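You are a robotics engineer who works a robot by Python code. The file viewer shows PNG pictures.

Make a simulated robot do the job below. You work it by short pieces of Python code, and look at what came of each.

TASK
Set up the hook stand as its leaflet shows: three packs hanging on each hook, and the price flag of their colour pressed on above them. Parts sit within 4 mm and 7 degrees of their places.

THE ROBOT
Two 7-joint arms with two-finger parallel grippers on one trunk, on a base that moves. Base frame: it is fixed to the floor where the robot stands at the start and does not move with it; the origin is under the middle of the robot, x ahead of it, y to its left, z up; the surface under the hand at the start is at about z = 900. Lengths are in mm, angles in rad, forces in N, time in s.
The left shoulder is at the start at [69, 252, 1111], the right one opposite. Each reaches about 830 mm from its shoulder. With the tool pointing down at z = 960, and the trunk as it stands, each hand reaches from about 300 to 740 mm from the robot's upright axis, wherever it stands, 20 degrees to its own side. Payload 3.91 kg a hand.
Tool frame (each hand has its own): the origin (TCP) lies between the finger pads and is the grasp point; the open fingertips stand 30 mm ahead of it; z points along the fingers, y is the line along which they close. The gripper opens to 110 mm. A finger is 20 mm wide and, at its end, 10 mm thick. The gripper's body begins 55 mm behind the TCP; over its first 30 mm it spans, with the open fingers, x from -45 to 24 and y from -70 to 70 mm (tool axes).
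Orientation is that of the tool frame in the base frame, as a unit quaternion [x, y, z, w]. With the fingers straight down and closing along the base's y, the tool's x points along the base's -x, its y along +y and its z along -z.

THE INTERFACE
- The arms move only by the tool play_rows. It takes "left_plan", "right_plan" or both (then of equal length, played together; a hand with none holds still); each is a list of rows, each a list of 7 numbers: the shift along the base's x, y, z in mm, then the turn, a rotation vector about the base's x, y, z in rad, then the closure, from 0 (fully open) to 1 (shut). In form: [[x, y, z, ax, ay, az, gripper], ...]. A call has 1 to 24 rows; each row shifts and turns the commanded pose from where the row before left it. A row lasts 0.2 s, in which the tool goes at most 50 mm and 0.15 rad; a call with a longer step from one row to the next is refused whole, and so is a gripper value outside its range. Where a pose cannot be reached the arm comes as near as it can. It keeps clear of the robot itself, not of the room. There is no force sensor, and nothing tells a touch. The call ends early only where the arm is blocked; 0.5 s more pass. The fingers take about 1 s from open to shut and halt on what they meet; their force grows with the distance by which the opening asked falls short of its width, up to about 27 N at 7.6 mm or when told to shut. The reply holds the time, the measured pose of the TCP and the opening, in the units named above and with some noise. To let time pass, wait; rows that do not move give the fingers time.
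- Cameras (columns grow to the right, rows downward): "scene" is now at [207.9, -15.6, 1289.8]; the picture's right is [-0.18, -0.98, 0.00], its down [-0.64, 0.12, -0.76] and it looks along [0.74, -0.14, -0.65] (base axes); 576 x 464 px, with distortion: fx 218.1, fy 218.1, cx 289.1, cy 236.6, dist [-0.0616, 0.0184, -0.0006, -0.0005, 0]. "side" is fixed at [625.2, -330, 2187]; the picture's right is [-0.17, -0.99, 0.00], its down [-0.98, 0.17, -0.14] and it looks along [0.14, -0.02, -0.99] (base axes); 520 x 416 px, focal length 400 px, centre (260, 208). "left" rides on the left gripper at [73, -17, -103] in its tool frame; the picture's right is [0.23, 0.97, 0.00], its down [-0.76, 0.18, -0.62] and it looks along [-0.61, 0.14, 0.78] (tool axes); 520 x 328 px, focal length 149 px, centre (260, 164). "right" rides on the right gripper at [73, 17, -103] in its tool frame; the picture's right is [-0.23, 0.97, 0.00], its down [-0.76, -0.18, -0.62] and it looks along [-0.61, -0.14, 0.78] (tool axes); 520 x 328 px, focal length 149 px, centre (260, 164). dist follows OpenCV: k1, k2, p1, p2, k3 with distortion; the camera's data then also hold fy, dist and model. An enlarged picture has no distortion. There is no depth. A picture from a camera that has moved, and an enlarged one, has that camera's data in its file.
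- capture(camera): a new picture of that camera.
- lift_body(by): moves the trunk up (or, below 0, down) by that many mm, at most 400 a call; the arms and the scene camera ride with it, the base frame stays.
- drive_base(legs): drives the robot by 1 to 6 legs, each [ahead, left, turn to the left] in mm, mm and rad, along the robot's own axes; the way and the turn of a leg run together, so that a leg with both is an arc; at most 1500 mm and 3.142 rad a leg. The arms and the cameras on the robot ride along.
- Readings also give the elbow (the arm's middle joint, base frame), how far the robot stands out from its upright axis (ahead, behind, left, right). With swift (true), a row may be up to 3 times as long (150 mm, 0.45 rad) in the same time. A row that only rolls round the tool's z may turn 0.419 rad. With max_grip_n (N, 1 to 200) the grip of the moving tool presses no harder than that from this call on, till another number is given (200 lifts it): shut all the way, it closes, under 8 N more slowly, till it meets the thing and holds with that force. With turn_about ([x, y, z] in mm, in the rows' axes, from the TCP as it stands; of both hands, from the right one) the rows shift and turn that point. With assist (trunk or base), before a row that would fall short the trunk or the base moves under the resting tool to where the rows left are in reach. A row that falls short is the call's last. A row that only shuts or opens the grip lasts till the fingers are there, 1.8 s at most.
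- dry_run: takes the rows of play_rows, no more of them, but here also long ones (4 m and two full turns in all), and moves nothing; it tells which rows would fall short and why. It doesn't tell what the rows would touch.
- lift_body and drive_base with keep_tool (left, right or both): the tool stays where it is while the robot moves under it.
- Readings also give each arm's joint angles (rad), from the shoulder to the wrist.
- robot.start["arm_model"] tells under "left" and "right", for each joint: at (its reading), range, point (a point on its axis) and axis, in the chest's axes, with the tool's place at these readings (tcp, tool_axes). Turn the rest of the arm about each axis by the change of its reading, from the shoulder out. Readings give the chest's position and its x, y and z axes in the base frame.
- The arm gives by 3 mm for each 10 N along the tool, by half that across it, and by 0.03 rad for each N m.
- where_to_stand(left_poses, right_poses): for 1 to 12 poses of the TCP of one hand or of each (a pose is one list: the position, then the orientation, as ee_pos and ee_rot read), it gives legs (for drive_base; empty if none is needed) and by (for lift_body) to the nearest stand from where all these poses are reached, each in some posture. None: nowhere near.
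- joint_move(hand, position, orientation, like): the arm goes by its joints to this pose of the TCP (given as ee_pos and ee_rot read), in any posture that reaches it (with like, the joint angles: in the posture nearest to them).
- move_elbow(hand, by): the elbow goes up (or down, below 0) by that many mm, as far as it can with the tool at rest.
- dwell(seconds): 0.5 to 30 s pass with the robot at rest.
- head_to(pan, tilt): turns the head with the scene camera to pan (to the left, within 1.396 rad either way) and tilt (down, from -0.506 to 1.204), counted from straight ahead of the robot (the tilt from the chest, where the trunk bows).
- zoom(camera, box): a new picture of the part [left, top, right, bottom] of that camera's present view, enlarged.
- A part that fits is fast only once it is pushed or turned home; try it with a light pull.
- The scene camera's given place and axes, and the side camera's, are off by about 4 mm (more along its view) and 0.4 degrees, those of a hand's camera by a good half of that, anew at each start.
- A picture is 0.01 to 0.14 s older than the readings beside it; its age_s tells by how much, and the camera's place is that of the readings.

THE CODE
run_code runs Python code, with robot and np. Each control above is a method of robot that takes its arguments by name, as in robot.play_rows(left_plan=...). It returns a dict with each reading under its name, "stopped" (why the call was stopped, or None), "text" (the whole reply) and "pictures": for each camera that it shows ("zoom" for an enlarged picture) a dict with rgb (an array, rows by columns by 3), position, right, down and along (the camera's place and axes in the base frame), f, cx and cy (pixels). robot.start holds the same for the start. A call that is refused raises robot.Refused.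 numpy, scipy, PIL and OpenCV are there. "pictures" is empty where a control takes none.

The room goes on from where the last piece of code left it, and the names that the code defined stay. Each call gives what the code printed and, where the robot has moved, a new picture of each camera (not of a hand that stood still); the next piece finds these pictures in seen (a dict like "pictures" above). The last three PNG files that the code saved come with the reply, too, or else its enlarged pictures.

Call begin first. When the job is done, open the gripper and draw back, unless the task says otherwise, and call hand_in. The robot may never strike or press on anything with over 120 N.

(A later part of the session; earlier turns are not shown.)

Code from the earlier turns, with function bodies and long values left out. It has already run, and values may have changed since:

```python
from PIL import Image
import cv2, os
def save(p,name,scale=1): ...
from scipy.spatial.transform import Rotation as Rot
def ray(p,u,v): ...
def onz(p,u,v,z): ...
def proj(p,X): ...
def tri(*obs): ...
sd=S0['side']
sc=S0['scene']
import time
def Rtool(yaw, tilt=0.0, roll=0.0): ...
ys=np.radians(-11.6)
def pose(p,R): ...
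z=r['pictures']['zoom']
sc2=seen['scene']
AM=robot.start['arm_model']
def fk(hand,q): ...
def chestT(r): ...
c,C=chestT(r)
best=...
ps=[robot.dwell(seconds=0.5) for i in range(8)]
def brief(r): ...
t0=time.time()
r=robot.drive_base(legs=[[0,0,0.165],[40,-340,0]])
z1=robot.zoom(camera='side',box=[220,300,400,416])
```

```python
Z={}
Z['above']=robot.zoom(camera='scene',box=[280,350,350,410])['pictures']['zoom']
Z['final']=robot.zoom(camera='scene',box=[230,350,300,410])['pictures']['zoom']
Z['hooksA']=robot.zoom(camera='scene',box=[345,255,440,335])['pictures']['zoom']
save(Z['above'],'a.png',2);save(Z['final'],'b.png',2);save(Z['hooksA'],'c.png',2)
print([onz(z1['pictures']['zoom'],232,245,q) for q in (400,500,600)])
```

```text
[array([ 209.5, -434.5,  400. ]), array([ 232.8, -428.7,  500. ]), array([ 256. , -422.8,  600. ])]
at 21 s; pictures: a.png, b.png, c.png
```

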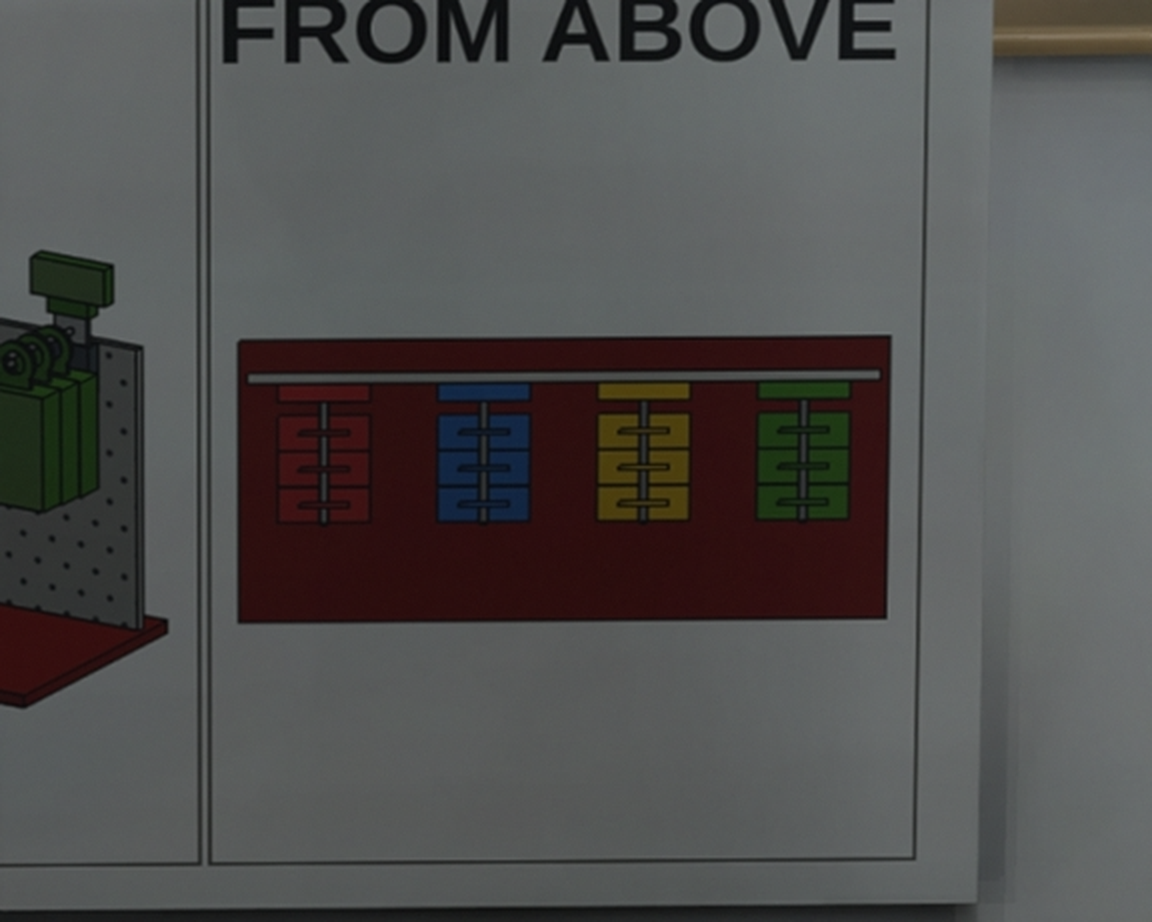

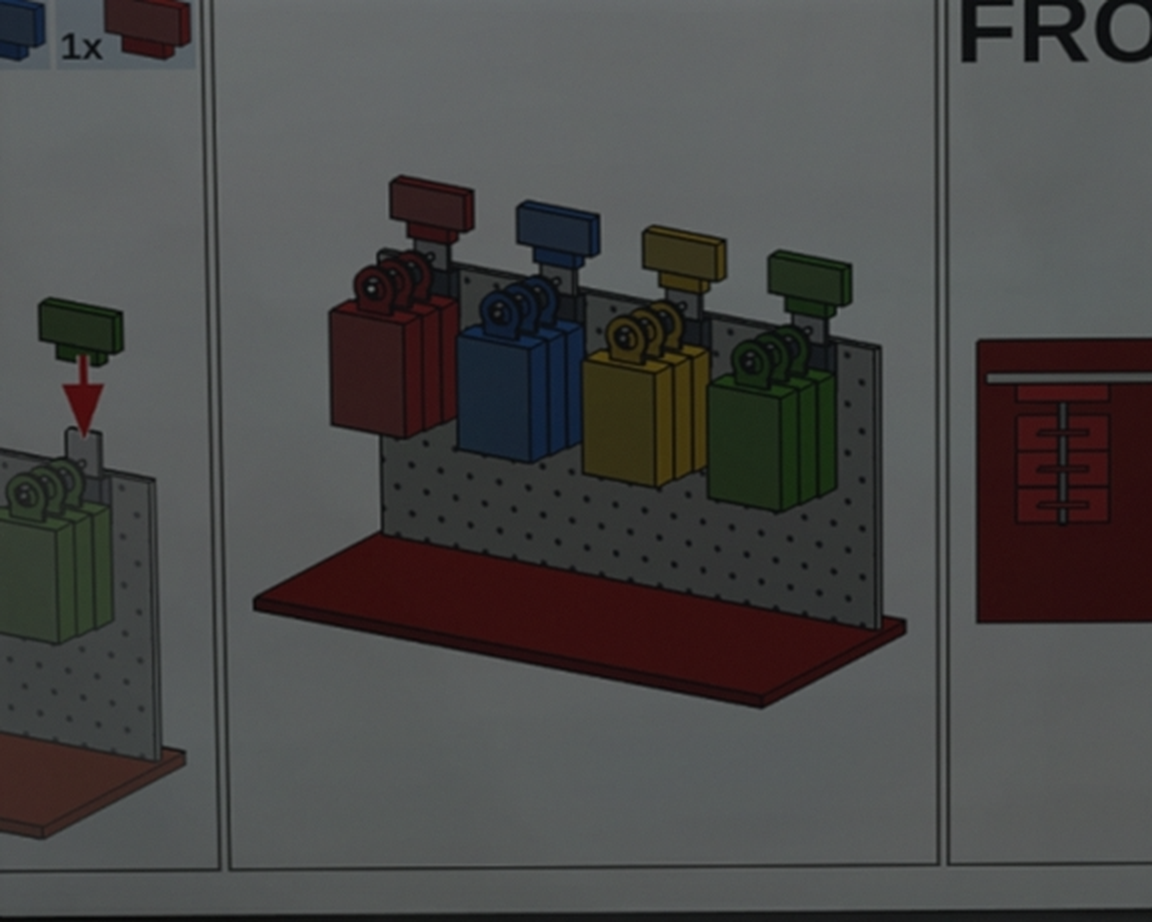

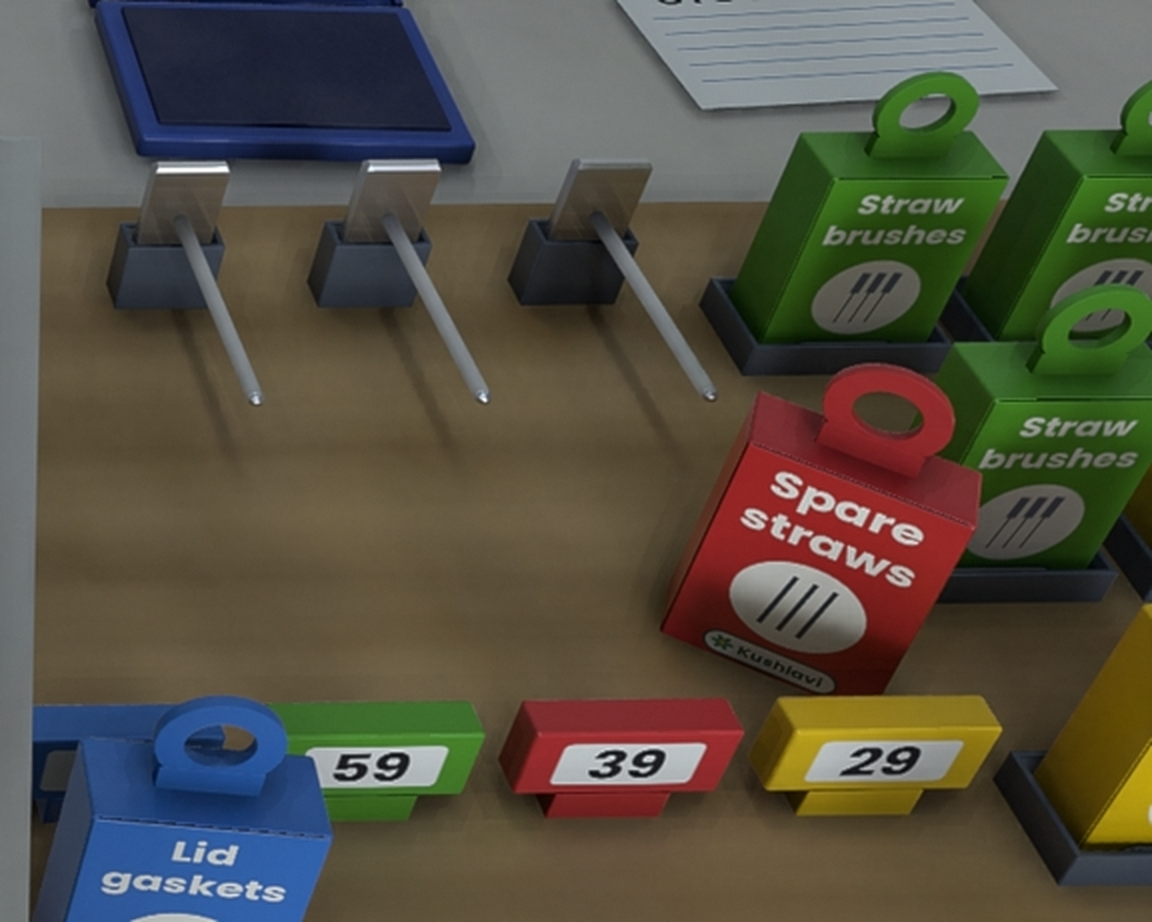

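```python
from scipy.optimize import least_squares
np.set_printoptions(precision=2,suppress=True,linewidth=170)
YT=0.170
nT=np.array([np.cos(YT),np.sin(YT),0]); lT=np.array([-np.sin(YT),np.cos(YT),0]); ez=np.array([0,0,1.])
def T(d,l,z): return d*nT+l*lT+z*ez
def toT(X): X=np.array(X); return np.array([X@nT,X@lT,X@ez]).T
ST={'r':r}
def upd(r): ST['r']=r; return r
def cur(hand='right'):
    r=ST['r']; return np.array(r[hand+'_ee_pos']),Rot.from_quat(r[hand+'_ee_rot'])
def chest_at(x,y,h,low=False):
    Rz=Rot.from_euler('z',h)
    if low: return np.array([x,y,0])+Rz.apply([51,0,1120]),(Rz*Rot.from_euler('y',0.505)).as_matrix()
    return np.array([x,y,0])+Rz.apply([-6,0,1253]),(Rz*Rot.from_euler('y',0.176)).as_matrix()
def ik(hand,pos,R,cC,q0=None,n=30,seed=0,reg=0.0):
    c,C=cC; lim=np.array(AM[hand]['range']); rng=np.random.default_rng(seed); out=[]
    for k in range(n):
        qi=np.clip(q0,lim[:,0]+1e-3,lim[:,1]-1e-3) if (q0 is not None and k==0) else rng.uniform(lim[:,0],lim[:,1])
        def res(q):
            p,Rm,_=fk(hand,q)
            return np.r_[C@p+c-pos,200*(Rot.from_matrix(C@Rm)*R.inv()).as_rotvec(),reg*(q-qi)]
        s=least_squares(res,qi,bounds=(lim[:,0],lim[:,1]),max_nfev=60)
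        if np.linalg.norm(s.fun[:6])<1.5:
            q=s.x; mg=np.min(np.minimum(q-lim[:,0],lim[:,1]-q)); out.append((mg,q,C@fk(hand,q)[2][3]+c))
    return sorted(out,key=lambda a:-a[0])
def show(sol,k=6):
    for mg,q,e in sol[:k]: print('  mg %.2f'%mg,q,'elbowT',toT(e).round(0))
t0=time.time()
for hd in (0.0,0.52):
    o=T(70,-620+252*np.cos(hd),0)
    print('A heading',hd); show(ik('right',T(690,-600,1000),Rtool(YT),chest_at(o[0],o[1],YT+hd)))
o=T(64,85,0)
for X in ([748,122,1140],[620,-115,1090]):
    print('B',X); show(ik('right',np.array(X),Rtool(ys),chest_at(o[0],o[1],YT+0.52)))
print(time.time()-t0)
```

```text
A heading 0.0
  mg 0.41 [ 1.54  0.35 -1.28  0.83  1.28 -1.6   0.45] elbowT [ 401. -708. 1191.]
  mg 0.35 [ 1.47  0.33 -1.11  0.83  1.13 -1.66  0.42] elbowT [ 399. -702. 1175.]
  mg 0.33 [ 1.69  0.37 -1.68  0.84 -1.52  1.44 -2.67] elbowT [ 405. -711. 1229.]
  mg 0.33 [ 1.71  0.36 -1.72  0.84 -1.49  1.43 -2.67] elbowT [ 405. -711. 1232.]
  mg 0.33 [ 1.73  0.36 -1.77  0.84 -1.44  1.4  -2.68] elbowT [ 405. -710. 1237.]
  mg 0.33 [ 1.45  0.32 -1.05  0.83  1.08 -1.68  0.41] elbowT [ 399. -699. 1170.]
A heading 0.52
  mg 0.47 [ 1.33  1.24 -1.21  1.61 -1.7   1.54 -2.27] elbowT [ 469. -815. 1204.]
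  mg 0.40 [ 1.16  1.21 -0.99  1.61 -1.77  1.6  -2.28] elbowT [ 467. -813. 1185.]
  mg 0.38 [-0.77  2.08  0.5   1.61 -1.27  1.07 -2.31] elbowT [ 484. -782. 1330.]
  mg 0.25 [ 0.9   1.11 -0.6   1.61 -1.91  1.75 -2.32] elbowT [ 461. -802. 1144.]
  mg 0.25 [ 2.04 -0.15  2.14  1.61 -1.88 -1.06 -0.77] elbowT [ 474. -430. 1331.]
  mg 0.24 [ 0.88  1.1  -0.57  1.61  1.22 -1.77  0.81] elbowT [ 461. -800. 1139.]
B [748, 122, 1140]
  mg 0.34 [ 2.23  0.76 -2.23  1.11  2.02 -1.46  1.11] elbowT [ 512. -192. 1352.]
  mg 0.28 [ 2.22 -0.12  2.22  1.11 -2.27 -1.33  0.15] elbowT [ 458.   38. 1386.]
  mg 0.26 [ 1.85  0.84 -1.49  1.11 -1.58  1.74 -1.97] elbowT [ 525. -202. 1278.]
  mg 0.26 [ 1.84  0.83 -1.47  1.11 -1.59  1.75 -1.97] elbowT [ 526. -202. 1275.]
  mg 0.20 [ 1.76  0.83 -1.32  1.11 -1.68  1.81 -1.97] elbowT [ 527. -199. 1261.]
  mg 0.18 [ 1.79 -0.22  1.37  1.11 -1.51 -1.78  0.  ] elbowT [ 467.   75. 1269.]
B [620, -115, 1090]
  mg 0.53 [ 0.53  1.88 -0.49  1.98 -1.35  1.35 -1.99] elbowT [ 356. -408. 1341.]
  mg 0.53 [ 0.68  1.81 -0.58  1.98 -1.4   1.44 -1.98] elbowT [ 357. -415. 1316.]
  mg 0.53 [ 0.76  1.78 -0.63  1.98 -1.42  1.47 -1.97] elbowT [ 357. -417. 1307.]
  mg 0.42 [ 0.22  2.15 -0.43  1.98 -1.12  1.05 -2.1 ] elbowT [ 360. -365. 1421.]
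  mg 0.42 [ 1.25  1.7  -1.03  1.98  1.65 -1.59  1.19] elbowT [ 359. -421. 1272.]
  mg 0.39 [ 1.45  1.69 -1.2   1.98 -1.51  1.62 -1.95] elbowT [ 359. -421. 1263.]
12.853320598602295
at 21 s; pictures: none, as the robot has not moved
```

```python
def inrobot(p,b):
    Rz=Rot.from_euler('z',-b[2]); q=dict(p)
    q['position']=Rz.apply(np.array(p['position'])-[b[0],b[1],0])
    for k in('right','down','along'): q[k]=Rz.apply(p[k])
    return q
za=inrobot(z,[0.7,0.8,0.006]); zb=inrobot(z1['pictures']['zoom'],[95.9,-326.2,0.161])
print('kneeR outer',tri((za,292,369),(zb,257,241)),'inner',tri((za,235,374),(zb,203,254)))
sc3=seen['scene']
print('drawer handle L',[toT(tri((sc2,286,410),(sc3,151,436))[0])],'R',toT(tri((sc2,358,402),(sc3,243,436))[0]))
print('2nd',toT(tri((sc2,347,418),(sc3,248,451))[0]))
print('rack top corner',toT(tri((sc2,54,328),(sc3,33,307))[0]),tri((sc2,54,328),(sc3,33,307))[1],'foot',toT(onz(sc2,112,392,0)), toT(onz(sc2,97,420,100)))
print('edge',toT(onz(sc3,25,426,900)),toT(onz(sc3,575,418,900)))
```

```text
kneeR outer (array([  85.86, -162.96,  397.57]), [1.79, 1.79]) inner (array([111.35, -80.38, 461.23]), [0.14, 0.14])
drawer handle L [array([285.33, -42.88, 839.65])] R [ 293.21 -233.81  778.21]
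2nd [ 294.13 -229.3   635.17]
rack top corner [820.12 934.86 576.38] [4.68, 4.68] foot [774.23 927.14   0.  ] [608.17 875.06 100.  ]
edge [288.08 185.5  900.  ] [ 294.36 -928.53  900.  ]
at 21 s; pictures: none, as the robot has not moved
```

```python
HD=YT+0.5
def goto_base(d,l,h=HD,tol=6):
    x,y,th=ST['r']['robot x, y, heading']
    tgt=T(d,l,0); dv=tgt[:2]-[x,y]; dth=h-th
    legs=[]
    if abs(dth)>0.012:
        legs.append([0,0,float(dth)]); th=h
    c,s=np.cos(th),np.sin(th)
    if np.linalg.norm(dv)>tol: legs.append([float(c*dv[0]+s*dv[1]),float(-s*dv[0]+c*dv[1]),0.0])
    if not legs: return ST['r']
    r=upd(robot.drive_base(legs=legs))
    x,y,th=r['robot x, y, heading']
    print('base T',toT([x,y,0])[:2].round(1),'hd',round(th-YT,3),'stopped',r['stopped'],'t',r['time_s'])
    return r
upd(robot.dwell(seconds=0.5))
r=goto_base(55,-400)
r=upd(robot.head_to(pan=-0.6,tilt=0.62))
brief(r)
```

```text
base T [  56.2 -406.5] hd 0.506 stopped None t 25.2
t 26.6 stop None base [124.2, -391.2, 0.676] chest [116.8, -392.1, 1253.0] trunk [-502.0, 12.0]
 R [813.9, -579.2, 1272.2] [-0.331, 0.944, 0.001, 0.001] gap 110.1 q [-0.272, 2.15, 0.433, 1.183, 2.084, -1.684, -0.103] elb [544.1, -719.9, 1407.9]
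 L [351.7, -24.2, 1301.8] [-0.331, 0.944, 0.001, 0.001] gap 110.0 q [2.056, 0.52, -1.236, 1.66, -1.229, 2.014, -1.876] elb [109.6, 107.1, 1350.4]
at 27 s; pictures: scene, right, left, side
```

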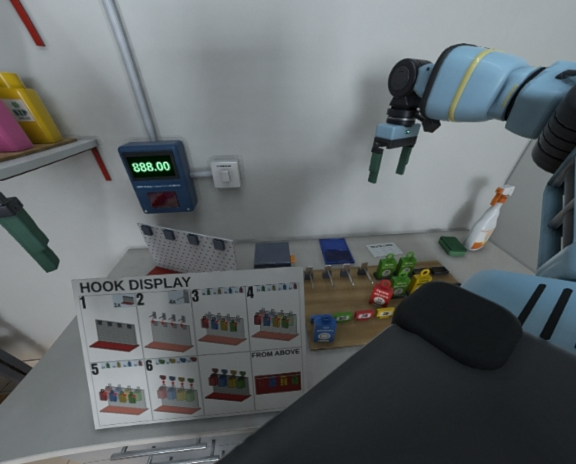

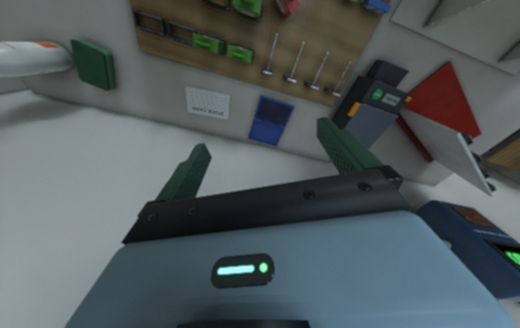

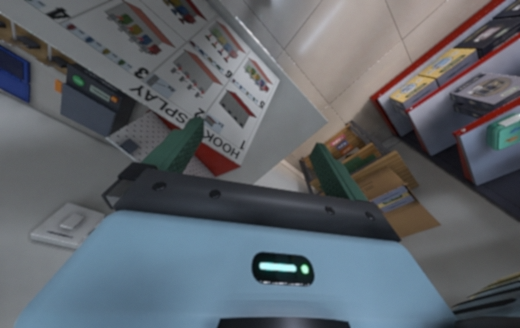

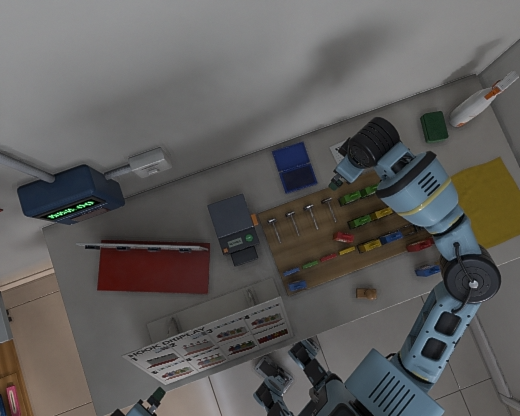

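```python
GR={'right':0.0,'left':0.0}
def rows_to(p0,R0,p1,R1,g,v=40,w=0.12):
    dp=np.array(p1,float)-p0; rv=(R1*R0.inv()).as_rotvec()
    n=int(max(1,np.ceil(np.linalg.norm(dp)/v),np.ceil(np.linalg.norm(rv)/w)))
    return [[*map(float,dp/n),*map(float,rv/n),float(g)] for i in range(n)]
def play(rows,hand='right',**kw):
    for i in range(0,len(rows),24):
        r=upd(robot.play_rows(**{hand+'_plan':rows[i:i+24]},**kw))
        if r['stopped'] or 'short' in r['text']:
            print('!! ',r['stopped'],[l for l in r['text'].split('\n') if 'short' in l or 'block' in l]); 
            raise RuntimeError('move stopped')
    return r
def mv(pos=None,R=None,hand='right',v=40,w=0.12,fix=0,check=False,tol=0.35):
    p0,R0=cur(hand)
    pos=p0 if pos is None else np.array(pos,float); R=R0 if R is None else R
    rows=rows_to(p0,R0,pos,R,GR[hand],v,w)
    if check:
        t=robot.dry_run(**{hand+'_plan':rows[:24]})['text']
        if 'would fall short' in t: raise RuntimeError(t)
    r=play(rows,hand)
    for k in range(fix):
        p0,R0=cur(hand)
        if np.linalg.norm(pos-p0)<tol and (R*R0.inv()).magnitude()<0.004: break
        r=play(rows_to(p0,R0,pos,R,GR[hand],v,w),hand)
    return r
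def err(pos,R,hand='right'):
    p0,R0=cur(hand); return (p0-pos).round(2),((R0*R.inv()).as_rotvec()*1000).round(0)
def gap(mm,hand='right',**kw):
    GR[hand]=float(np.clip(1-mm/110,0,1))
    r=play([[0,0,0,0,0,0,GR[hand]]],hand,**kw); return r[hand+'_finger_gap']
CAMSZ={'right':(520,328),'left':(520,328),'scene':(576,464),'side':(520,416)}
def cap(cam):
    p=robot.capture(camera=cam)['pictures'][cam]; p['cam']=cam; tag(p); return p
def tag(p):
    r=ST['r']; 
    if p['cam'] in('left','right'): p['tcp']=cur(p['cam'])
    p['base']=r['robot x, y, heading']
def zoom_px(cam,u,v,k):
    W,H=CAMSZ[cam]; w,h=W/k,H/k
    l=float(np.clip(u-w/2,0,W-w)); t=float(np.clip(v-h/2,0,H-h))
    p=robot.zoom(camera=cam,box=[int(round(l)),int(round(t)),int(round(l+w)),int(round(t+h))])['pictures']['zoom']; p['cam']=cam; tag(p); return p
def look(cam,X,k=4):
    p=cap(cam); u,v=proj(p,X)[0]; return zoom_px(cam,u,v,k)
t0=time.time()
P=T(650,-600,1100); R=Rtool(YT)
mv(P,R,check=True); print(err(P,R)); 
r=upd(robot.dwell(seconds=0.5)); print(err(P,R))
mv(P,R,fix=2); print(err(P,R)); brief(ST['r'])
print(time.time()-t0);t0=time.time()
p=look('right',T(670,-600,940),2.5)
print(time.time()-t0, p['rgb'].shape,p['f'])
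```

```text
(array([-2.04, -0.42, -1.  ]), array([-4., -2., -6.]))
(array([-2.14, -0.52, -1.  ]), array([-2., -2., -4.]))
(array([-0.14, -0.62,  1.  ]), array([ 0., -4., -2.]))
t 30.2 stop None base [124.2, -391.2, 0.676] chest [116.7, -392.1, 1253.0] trunk [-502.0, 12.0]
 R [742.0, -482.0, 1101.0] [-0.084, 0.996, 0.0, 0.002] gap 110.1 q [-0.415, 2.136, 0.337, 1.719, 2.005, -1.204, 0.836] elb [560.5, -713.9, 1386.3]
 L [351.6, -24.1, 1301.8] [-0.331, 0.944, 0.001, 0.001] gap 110.0 q [2.056, 0.52, -1.236, 1.66, -1.229, 2.014, -1.878] elb [109.6, 107.1, 1350.4]
2.9481990337371826
1.3455872535705566 (328, 520, 3) 371.1
at 30 s; pictures: scene, right, side, 065_zoom.png
```

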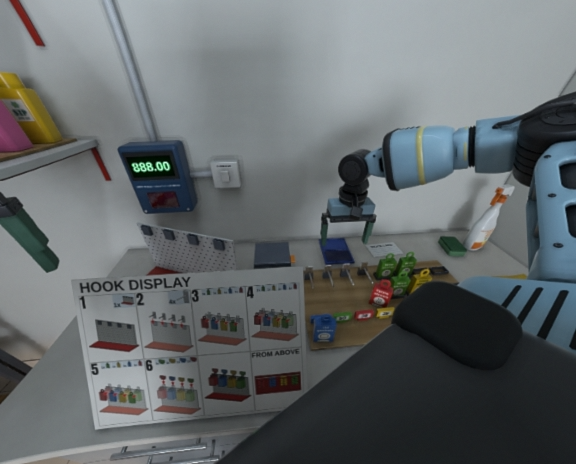

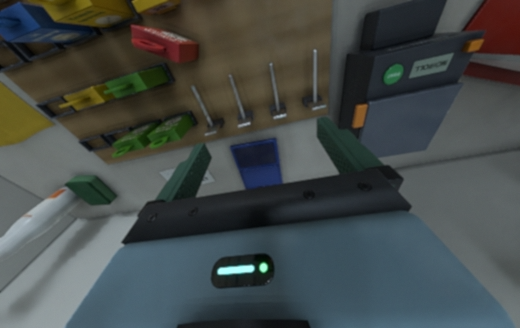

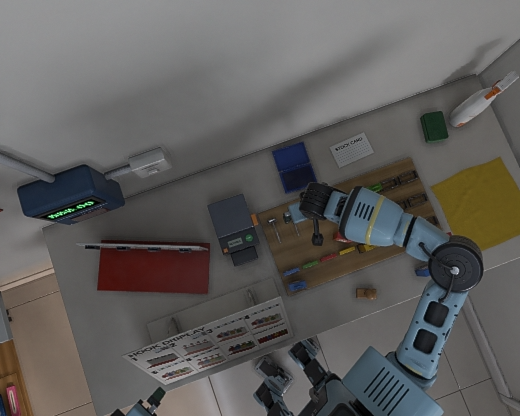

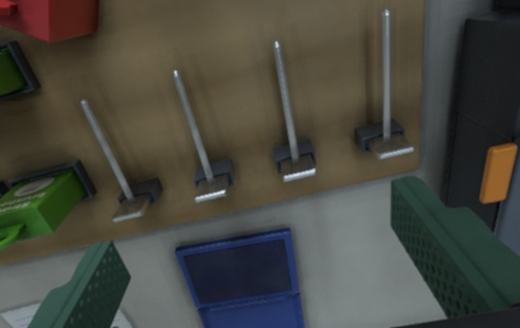

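```python
card=onz(sd,352,150,900); print(toT(card))
hookc=T(660,-600,940)
views=[]
plist=[(690,-760,1080,0,0,0),(720,-700,1070,-0.7,0,0),(730,-660,1090,-1.4,0,0),(700,-800,1090,0.7,0,0),(690,-840,1110,1.4,0,0),
       (700,-760,1160,0.3,0.35,0),(740,-760,1080,0,0.4,0),(680,-700,1100,-0.2,0,0.3),(690,-800,1100,0.2,0,-0.3),(640,-740,1120,0,-0.2,0),(700,-620,1060,-0.5,0.2,0),(650,-620,1180,-0.9,0,0),(660,-600,1050,0,0,0)]
for d,l,zz,yw,tl,rl in plist:
    P=T(d,l,zz);R=Rtool(YT+yw,tl,rl)
    try: mv(P,R,check=True)
    except RuntimeError as e:
        print('skip',(d,l,zz,yw),str(e)[:150]); continue
    upd(robot.dwell(seconds=0.6))
    p=cap('right')
    u,v=proj(p,card)[0]; pc=zoom_px('right',u,v,3)
    u2,v2=proj(p,hookc)[0]; ph=zoom_px('right',u2,v2,2.5)
    views.append((p,pc,ph)); print(round(u),round(v),round(u2),round(v2),err(P,R))
def sheet(ims,name,cols=4,s=0.5):
    ims=[cv2.resize(np.asarray(i),None,fx=s,fy=s,interpolation=cv2.INTER_AREA if s<1 else cv2.INTER_CUBIC) for i in ims]
    H=max(i.shape[0] for i in ims);W=max(i.shape[1] for i in ims)
    rows=(len(ims)+cols-1)//cols; out=np.zeros((rows*H,min(cols,len(ims))*W,3),np.uint8)
    for k,i in enumerate(ims): out[k//cols*H:k//cols*H+i.shape[0],k%cols*W:k%cols*W+i.shape[1]]=i
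    Image.fromarray(out).save(name)
sheet([v[1]['rgb'] for v in views],'a.png')
brief(ST['r'])
```

```text
[ 813.42 -843.55  900.  ]
238 161 373 55 (array([-1.73,  1.31, -0.7 ]), array([ 1.,  8., -2.]))
255 173 272 -8 (array([ 0.85, -0.1 ,  0.6 ]), array([-1., -4.,  6.]))
296 170 206 61 (array([ 1.26, -0.42, -1.8 ]), array([-4.,  1., -3.]))
219 137 364 134 (array([-1.26,  0.04,  0.4 ]), array([-2.,  8., -5.]))
206 116 306 183 (array([ 0.63, -0.24,  1.6 ]), array([ 4., -1.,  2.]))
212 95 355 22 (array([ 1.01,  0.22, -1.  ]), array([ 3.,  3., -2.]))
217 105 442 -114 (array([-0.31,  0.95, -0.6 ]), array([-3., -3., -1.]))
208 183 281 67 (array([-0.73,  0.17, -0.9 ]), array([ 1., -2.,  5.]))
269 144 463 80 (array([-0.4 , -0.37,  1.  ]), array([-5.,  4., -3.]))
241 186 341 111 (array([ 0.73, -0.34,  1.1 ]), array([ 1., -7., -3.]))
223 174 245 56 (array([-0.7 , -0.17,  0.4 ]), array([-1.,  1.,  3.]))
275 174 268 83 (array([ 2.28,  1.09, -0.3 ]), array([ 6.,  4., -0.]))
179 188 261 112 (array([-1.6 , -0.01,  0.6 ]), array([-1., -6.,  2.]))
t 60.9 stop None base [124.2, -391.2, 0.676] chest [116.4, -392.2, 1253.1] trunk [-502.0, 12.0]
 R [750.4, -479.7, 1050.6] [-0.086, 0.996, -0.001, 0.003] gap 110.1 q [-0.576, 2.114, 0.394, 1.691, 1.936, -1.119, 0.846] elb [578.2, -704.9, 1363.7]
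 L [352.0, -23.1, 1303.5] [-0.331, 0.944, 0.001, 0.001] gap 110.0 q [2.056, 0.52, -1.236, 1.66, -1.229, 2.014, -1.876] elb [109.6, 106.5, 1350.3]
at 61 s; pictures: scene, right, side, a.png
```

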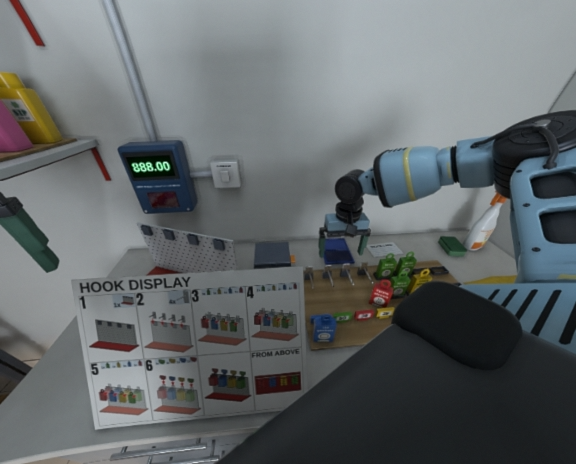

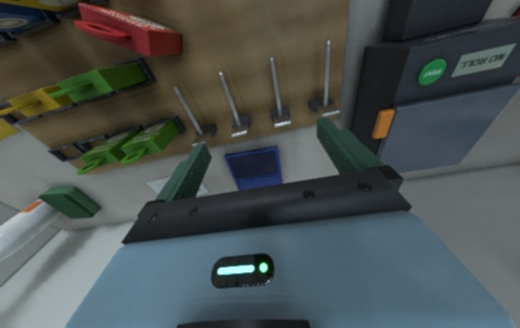

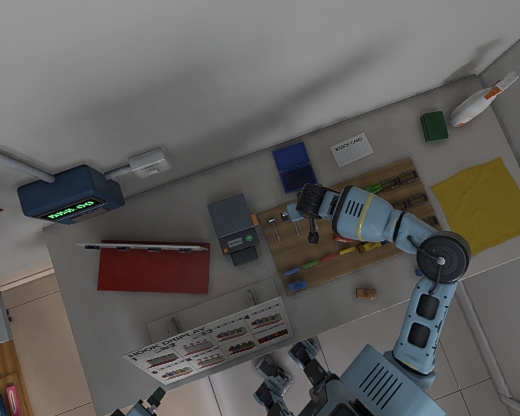

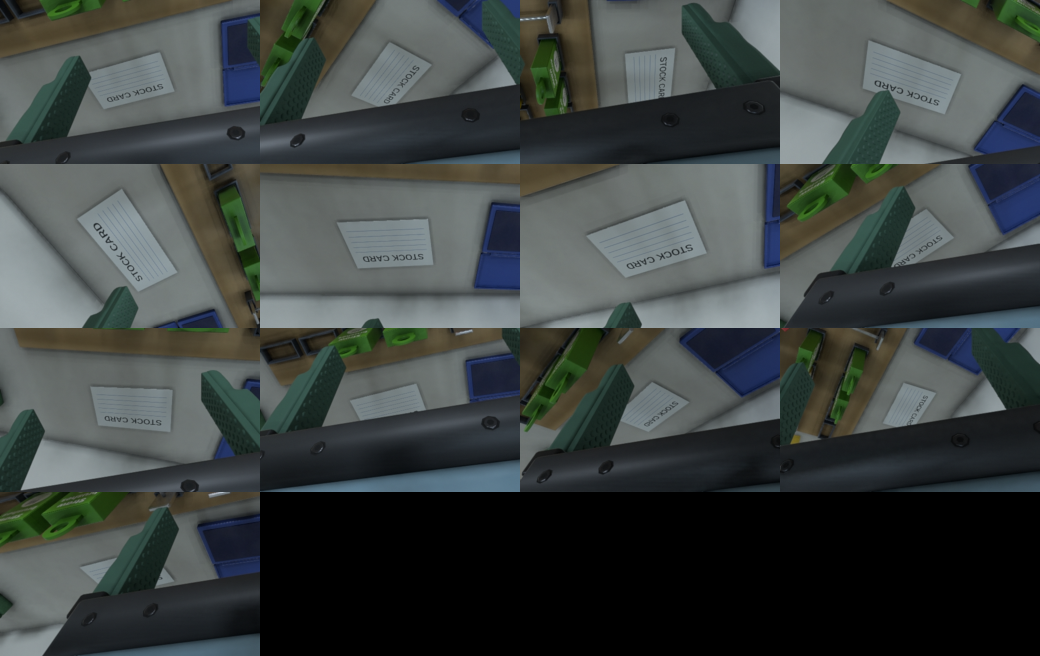

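```python
def rectify(p,O,ax,ay,w,h,res=0.5):
    # plane through O; picture right=ax, picture down=ay; w,h in mm, centred on O
    xs=(np.arange(int(w/res))+0.5)*res-w/2; ys_=(np.arange(int(h/res))+0.5)*res-h/2
    G=np.array(O)+xs[None,:,None]*np.array(ax)+ys_[:,None,None]*np.array(ay)
    uv=proj(p,G.reshape(-1,3)).reshape(len(ys_),len(xs),2).astype(np.float32)-PXO
    return cv2.remap(np.asarray(p['rgb']),uv[...,0],uv[...,1],cv2.INTER_CUBIC,borderValue=0)
PXO=0.5
ims=[rectify(v[1],card,-lT,-nT,160,120,0.5) for v in views]
for i in ims:
    i[::40,:]=(255,0,0); i[:,::40]=(255,0,0)
sheet(ims,'a.png',4,0.8)
sheet([v[2]['rgb'] for v in views],'b.png',4,0.55)
np.set_printoptions(precision=4)
for v in views[:3]:
    p=v[0]; P,R=p['tcp']; print(R.inv().apply(p['position']-P),R.inv().apply(p['right']),R.inv().apply(p['along']),p['f'],p['cx'],p['cy'],v[1]['f'],v[1]['cx'],v[1]['cy'])
np.set_printoptions(precision=2)
```

```text
[  72.1712   14.9369 -104.5003] [-0.2289  0.9735 -0.0016] [-0.6088 -0.1418  0.7805] 149.4 260.0 164.0 446.4 325.7 174.5
[  72.4815   16.0934 -101.4641] [-0.2265  0.974  -0.0001] [-0.6069 -0.141   0.7822] 149.4 260.0 164.0 446.4 274.9 138.6
[  72.7139   17.0195 -103.8237] [-0.2241  0.9746 -0.002 ] [-0.6066 -0.1378  0.783 ] 149.4 260.0 164.0 448.9 153.3 147.5
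at 61 s; pictures: a.png, b.png
```

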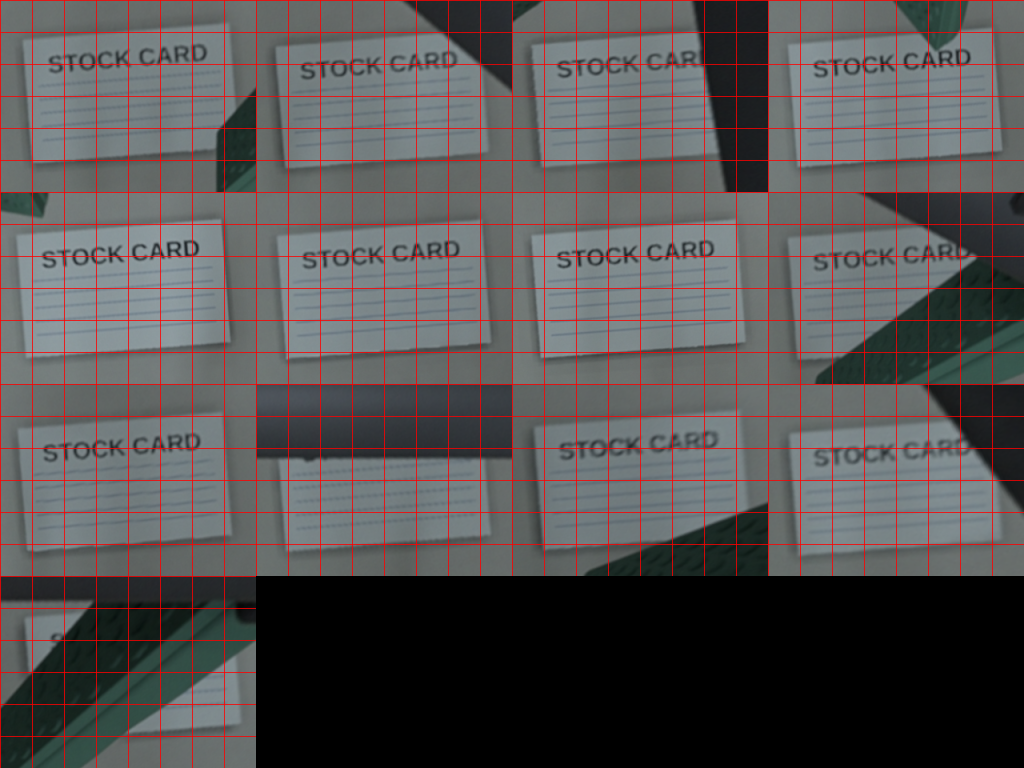

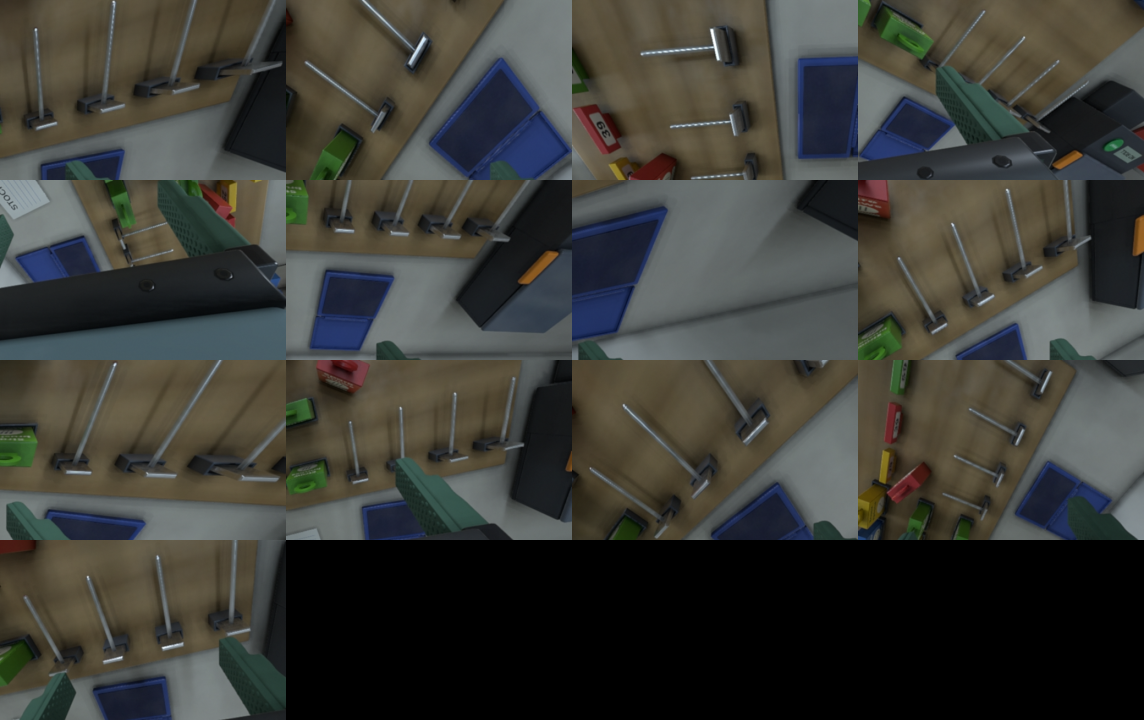

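```python
from scipy.ndimage import map_coordinates, gaussian_filter
r1=robot.capture(camera='right'); print([k for k in r1.keys()])
for i in range(3):
    r1=robot.capture(camera='right'); print(r1['pictures']['right']['position'],r1['pictures']['right']['along']*1000)
CAL={'right':np.zeros(6),'left':np.zeros(6),'scene':np.zeros(6),'side':np.zeros(6)}
def corr(p,c=None):
    c=CAL[p['cam']] if c is None else c
    M=np.stack([p['right'],p['down'],p['along']],1)
    U,_,Vt=np.linalg.svd(M); M=U@Vt
    q=dict(p); q['position']=np.array(p['position'])+M@c[:3]
    M=M@Rot.from_rotvec(c[3:6]/1000).as_matrix()
    q['right'],q['down'],q['along']=M.T; return q
def gray(p):
    if '_g' not in p: p['_g']=gaussian_filter(np.asarray(p['rgb']).astype(float),(0.7,0.7,0))
    return p['_g']
def edge_search(p,uv,nrm,rad,chan=None,sign=0):
    # uv Nx2 (pixel-edge coords), nrm Nx2. returns offset, strength
    g=gray(p); s=np.arange(-rad-1,rad+1.01,0.25)
    pts=uv[:,None,:]+s[None,:,None]*nrm[:,None,:]-PXO
    prof=np.stack([map_coordinates(g[...,c],[pts[...,1],pts[...,0]],order=1,mode='nearest') for c in range(3)],-1)
    d=prof[:,8:]-prof[:,:-8]
    if chan is None and sign==0: m=np.linalg.norm(d,axis=-1)
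    else:
        m=d@np.array(chan if chan is not None else [0.58,0.58,0.58]); m=np.abs(m) if sign==0 else m*sign
    m=gaussian_filter(m,(0,2))
    k=m.argmax(1); ss=s[4:-4]
    H,W=g.shape[:2]
    ok=(uv[:,0]>3)&(uv[:,0]<W-3)&(uv[:,1]>3)&(uv[:,1]<H-3)&(k>0)&(k<len(ss)-1)
    return ss[k],m.max(1)*ok,prof
def card_pts(c):
    x,y,zz,a,w,h=c; ax=np.array([np.cos(a),np.sin(a),0]); ay=np.array([-np.sin(a),np.cos(a),0]); O=np.array([x,y,zz])
    return np.array([O+sx*w/2*ax+sy*h/2*ay for sx,sy in[(-1,-1),(1,-1),(1,1),(-1,1)]])
c0=np.r_[card,YT+0.075,78,127]
def line_res(p,A,B,pts):
    a,b=proj(p,[A,B]); t=(b-a)/np.linalg.norm(b-a); n=np.array([-t[1],t[0]])
    return (pts-a)@n
obs=[]
for vi,v in enumerate(views):
    p=v[1]; Cn=card_pts(c0); ctr=proj(p,Cn.mean(0))[0]
    for e in range(4):
        A,B=Cn[e],Cn[(e+1)%4]; uv=proj(p,A+np.linspace(.08,.92,25)[:,None]*(B-A))
        t=uv[-1]-uv[0];t/=np.linalg.norm(t); n=np.array([-t[1],t[0]]); n*=np.sign((ctr-uv[12])@n)
        off,st,prof=edge_search(p,uv,np.tile(n,(25,1)),7,sign=1)
        ok=(st>8)&(prof.min(1).min(1)>55)
        if ok.sum()>6: obs.append((vi,e,(uv+off[:,None]*n)[ok]))
print(len(obs))
def resf(x,usecal=True):
    Cn=card_pts(x[:6]); out=[]
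    for vi,e,pts in obs: out.append(line_res(corr(views[vi][1],x[6:12]*usecal),Cn[e],Cn[(e+1)%4],pts))
    return np.r_[np.concatenate(out),x[6:9]/2.3*2,x[9:12]/4*2]
for uc in (False,True):
    s=least_squares(resf,np.r_[c0,np.zeros(6)],loss='soft_l1',f_scale=0.7,args=(uc,)); print(s.x,np.median(np.abs(s.fun)),np.sqrt(np.mean(s.fun**2)))
```

```text
['stopped', 'text', 'taken', 'pictures']
[ 675.3 -476.7 1153.5] [ 628.2  -34.9 -777.3]
[ 675.3 -476.7 1153.5] [ 628.2  -34.9 -777.3]
[ 675.3 -476.7 1153.5] [ 628.2  -34.9 -777.3]
46
[ 942.05 -692.66  902.14    0.25   76.43  127.7     0.      0.      0.      0.      0.      0.  ] 0.8092025759694937 1.2663455921104645
[ 941.92 -691.93  902.64    0.25   76.31  126.5    -3.6     0.01   -0.12   -1.48   10.83    5.7 ] 0.5605325829897149 1.1070822794921258
at 61 s; pictures: none, as the robot has not moved
```

```python
MOUNT={}
Ms=[];ts=[]
for v in views:
    p=v[0];P,R=p['tcp']; ts.append(R.inv().apply(p['position']-P)); Ms.append(R.inv().as_matrix()@np.stack([p['right'],p['down'],p['along']],1))
ts=np.array(ts); Rm=Rot.from_matrix(Ms); print(ts.mean(0),ts.std(0),((Rm*Rm.mean().inv()).as_rotvec()*1000).std(0)); print(Rm.mean().as_matrix().T*1000)
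MOUNT['right']=(ts.mean(0),Rm.mean())
def fromtcp(p):
    P,R=p['tcp']; t,M=MOUNT[p['cam']]; q=dict(p); q['position']=P+R.apply(t); q['right'],q['down'],q['along']=(R*M).as_matrix().T; return q
vt=[fromtcp(v[1]) for v in views]
def resf2(x):
    Cn=card_pts(x[:6]); out=[]
    for vi,e,pts in obs: out.append(line_res(corr(vt[vi],x[6:12]),Cn[e],Cn[(e+1)%4],pts))
    return np.r_[np.concatenate(out),x[6:9]/2.3*2,x[9:12]/4*2]
s2=least_squares(resf2,np.r_[c0,np.zeros(6)],loss='soft_l1',f_scale=0.7); print(s2.x,np.median(np.abs(s2.fun)),np.sqrt(np.mean(s2.fun**2)))
mv(T(640,-620,1120),Rtool(YT))
FI=[]
for g in (110,60,24,0):
    print(gap(g)); upd(robot.dwell(seconds=0.5))
    p=zoom_px('right',262,160,3); p['gap']=ST['r']['right_finger_gap']; FI.append(p)
sheet([p['rgb'] for p in FI],'a.png',2,1.3)
for k in range(4):
    r=upd(robot.play_rows(right_plan=[[0,0,0,0,0,0,1]])); p=cap('right'); P,R=cur(); print(P,r['right_ee_rot'],p['position'],r['right_joint angles'])
```

```text
[  72.74   16.7  -103.41] [0.38 0.89 0.92] [1.27 1.39 1.52]
[[-226.84  973.93   -0.27]
 [-761.93 -177.64 -622.83]
 [-606.64 -141.08  782.36]]
[ 941.28 -690.85  904.7     0.25   75.57  126.38    1.41    1.45    0.49    1.37   -0.29    1.9 ] 0.3732459431327223 0.6453839920744427
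110.1
60.1
24.2
0.1
[ 734.9 -501.9 1117.1] [-0.086, 0.996, 0.0, -0.001] [ 660.2 -500.7 1222.3] [-0.326, 2.039, 0.351, 1.756, 1.946, -1.316, 0.838]
[ 734.9 -501.9 1117.1] [-0.086, 0.996, 0.0, -0.001] [ 660.2 -500.7 1222.3] [-0.326, 2.039, 0.351, 1.756, 1.946, -1.316, 0.838]
[ 734.9 -501.9 1117.1] [-0.086, 0.996, 0.0, -0.001] [ 660.2 -500.7 1222.3] [-0.326, 2.039, 0.351, 1.756, 1.946, -1.316, 0.838]
[ 734.9 -501.9 1117.1] [-0.086, 0.996, 0.0, -0.001] [ 660.2 -500.7 1222.3] [-0.326, 2.039, 0.351, 1.756, 1.946, -1.316, 0.838]
at 67 s; pictures: scene, right, side, a.png
```

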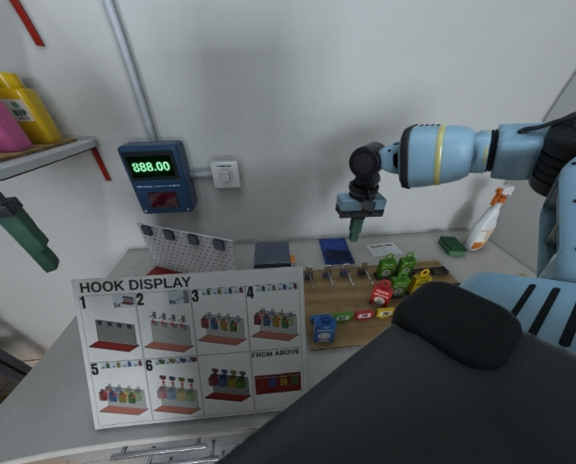

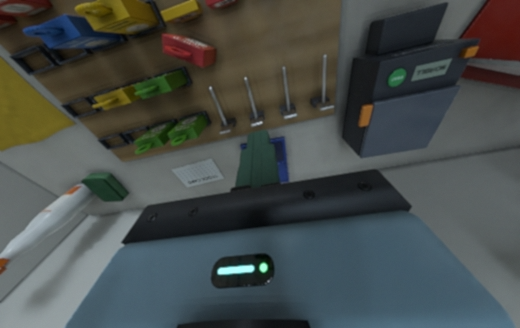

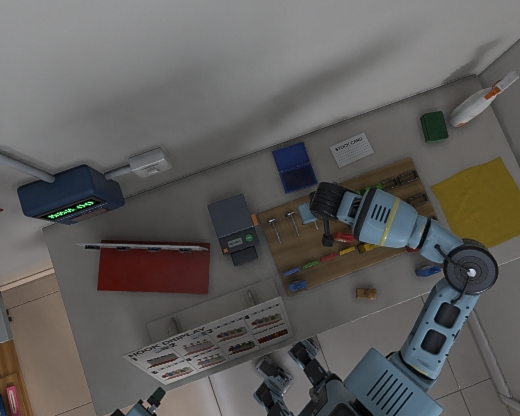

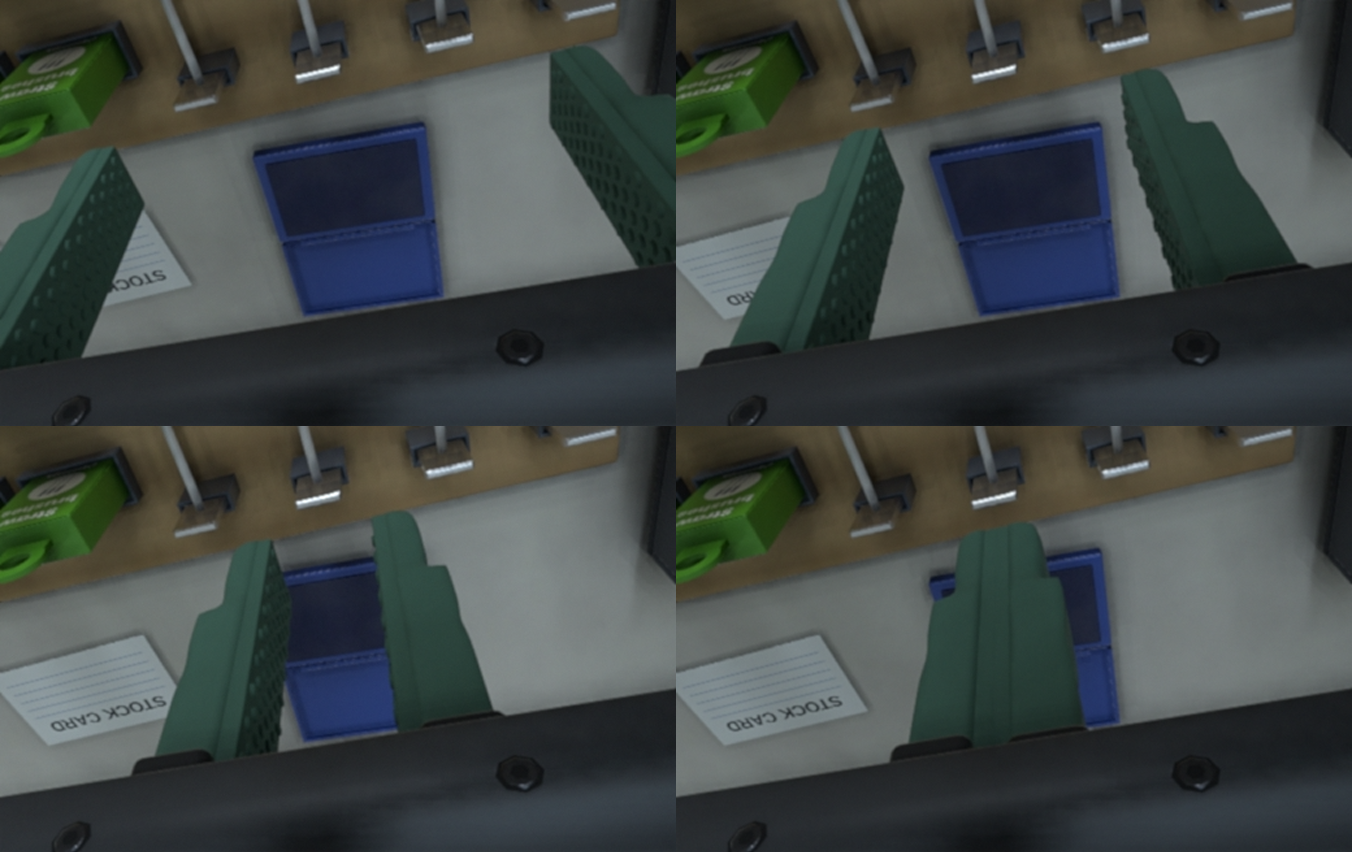

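```python
CAL['right']=s2.x[6:12].copy()
def C_(p):
    return corr(fromtcp(p)) if p['cam'] in MOUNT else corr(p)
def draw(p,segs,s=2,col=(255,255,0),img=None,pts=None,gain=1.0):
    if img is None:
        img=cv2.resize(np.asarray(p['rgb']),None,fx=s,fy=s,interpolation=cv2.INTER_CUBIC)
        if gain!=1: img=np.clip(255*(img/255.)**(1/gain),0,255).astype(np.uint8)
    for A,B in segs:
        if min((np.array(A)-p['position'])@p['along'],(np.array(B)-p['position'])@p['along'])<5: continue
        a,b=proj(p,[A,B])*s-0.5
        if max(np.abs(a).max(),np.abs(b).max())>2e4: continue
        cv2.line(img,tuple(int(round(x*16)) for x in a),tuple(int(round(x*16)) for x in b),col,1,cv2.LINE_AA,4)
    if pts is not None:
        for a in proj(p,pts)*s-0.5: cv2.circle(img,tuple(int(round(x*16)) for x in a),40,col,1,cv2.LINE_AA,4)
    return img
def finger_segs(p,g):
    P,R=p['tcp']; S=[]
    for sy in(-1,1):
        c=[P+R.apply([x,sy*g/2,zz]) for x,zz in[(10,-20),(10,30),(-10,30),(-10,-20)]]
        S+=[(c[0],c[1]),(c[1],c[2]),(c[2],c[3])]
    return S
sheet([draw(C_(p),finger_segs(p,p['gap']),1.4,gain=1.3) for p in FI],'a.png',2,1)
```

```text
at 67 s; pictures: a.png
```

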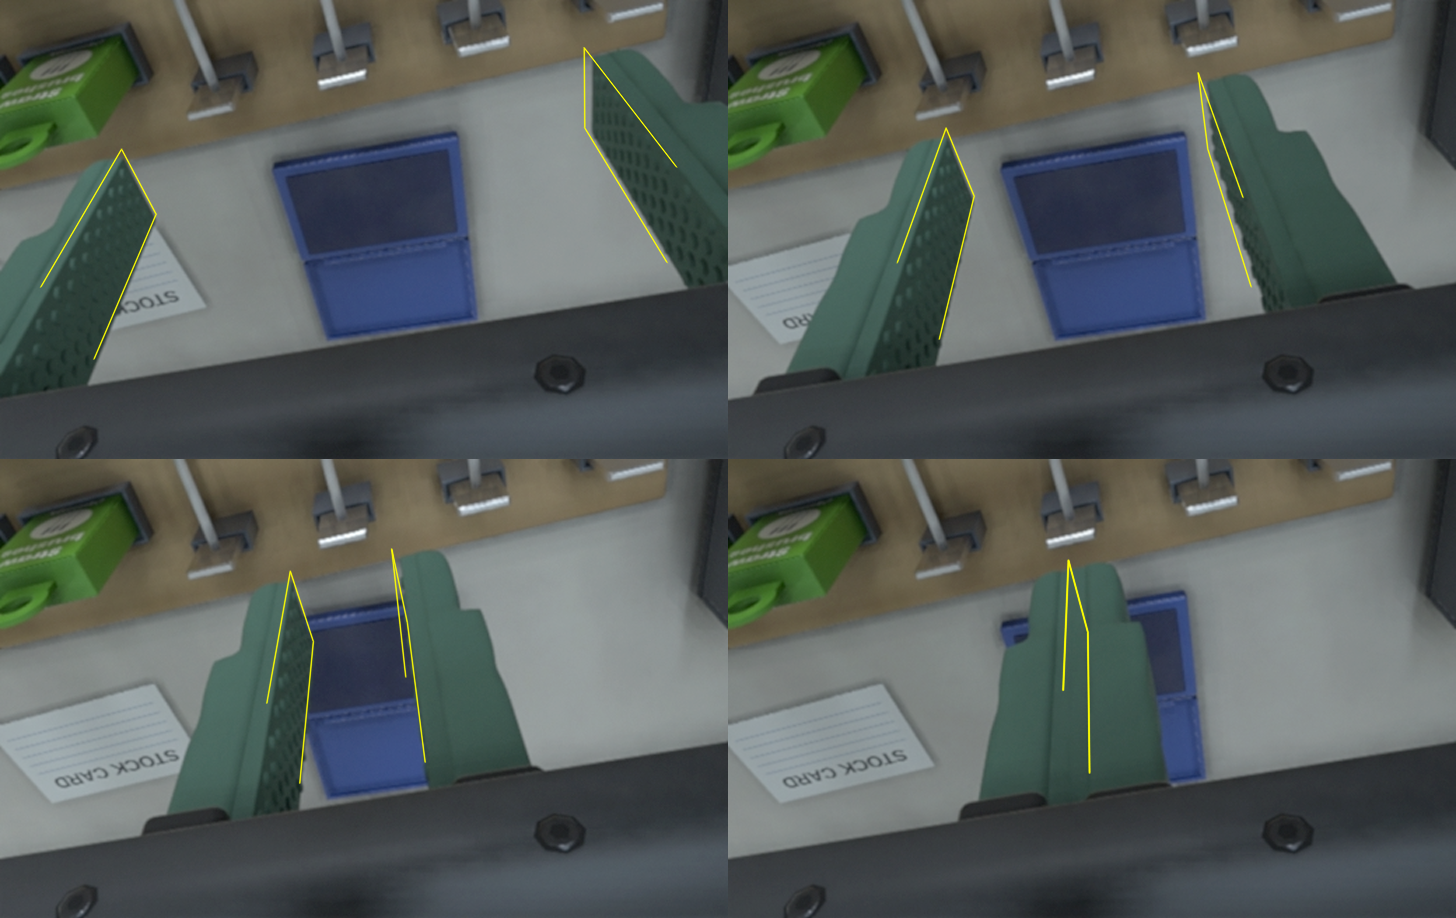

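```python
gap(110)
HV=[]
hk=T(695,-583,950)
for d,l,zz,yw,tl in [(670,-583,1020,0,0),(660,-583,1030,0,0.35),(685,-590,1030,-1.45,0),(690,-585,1030,1.4,0)]:
    P=T(d,l,zz);R=Rtool(YT+yw,tl,0)
    p0,R0=cur()
    mv([p0[0],p0[1],max(p0[2],1080)]); mv([P[0],P[1],1080],R,check=True); mv(P,R,check=True)
    upd(robot.dwell(seconds=0.6))
    HV.append(look('right',T(680,-583,945),4))
mv([P[0],P[1],1100]); mv(T(660,-600,1100),Rtool(YT))
sheet([draw(p,[],1.45,gain=1.3) for p in HV],'a.png',2,1)
```

```text
at 91 s; pictures: scene, right, side, a.png
```

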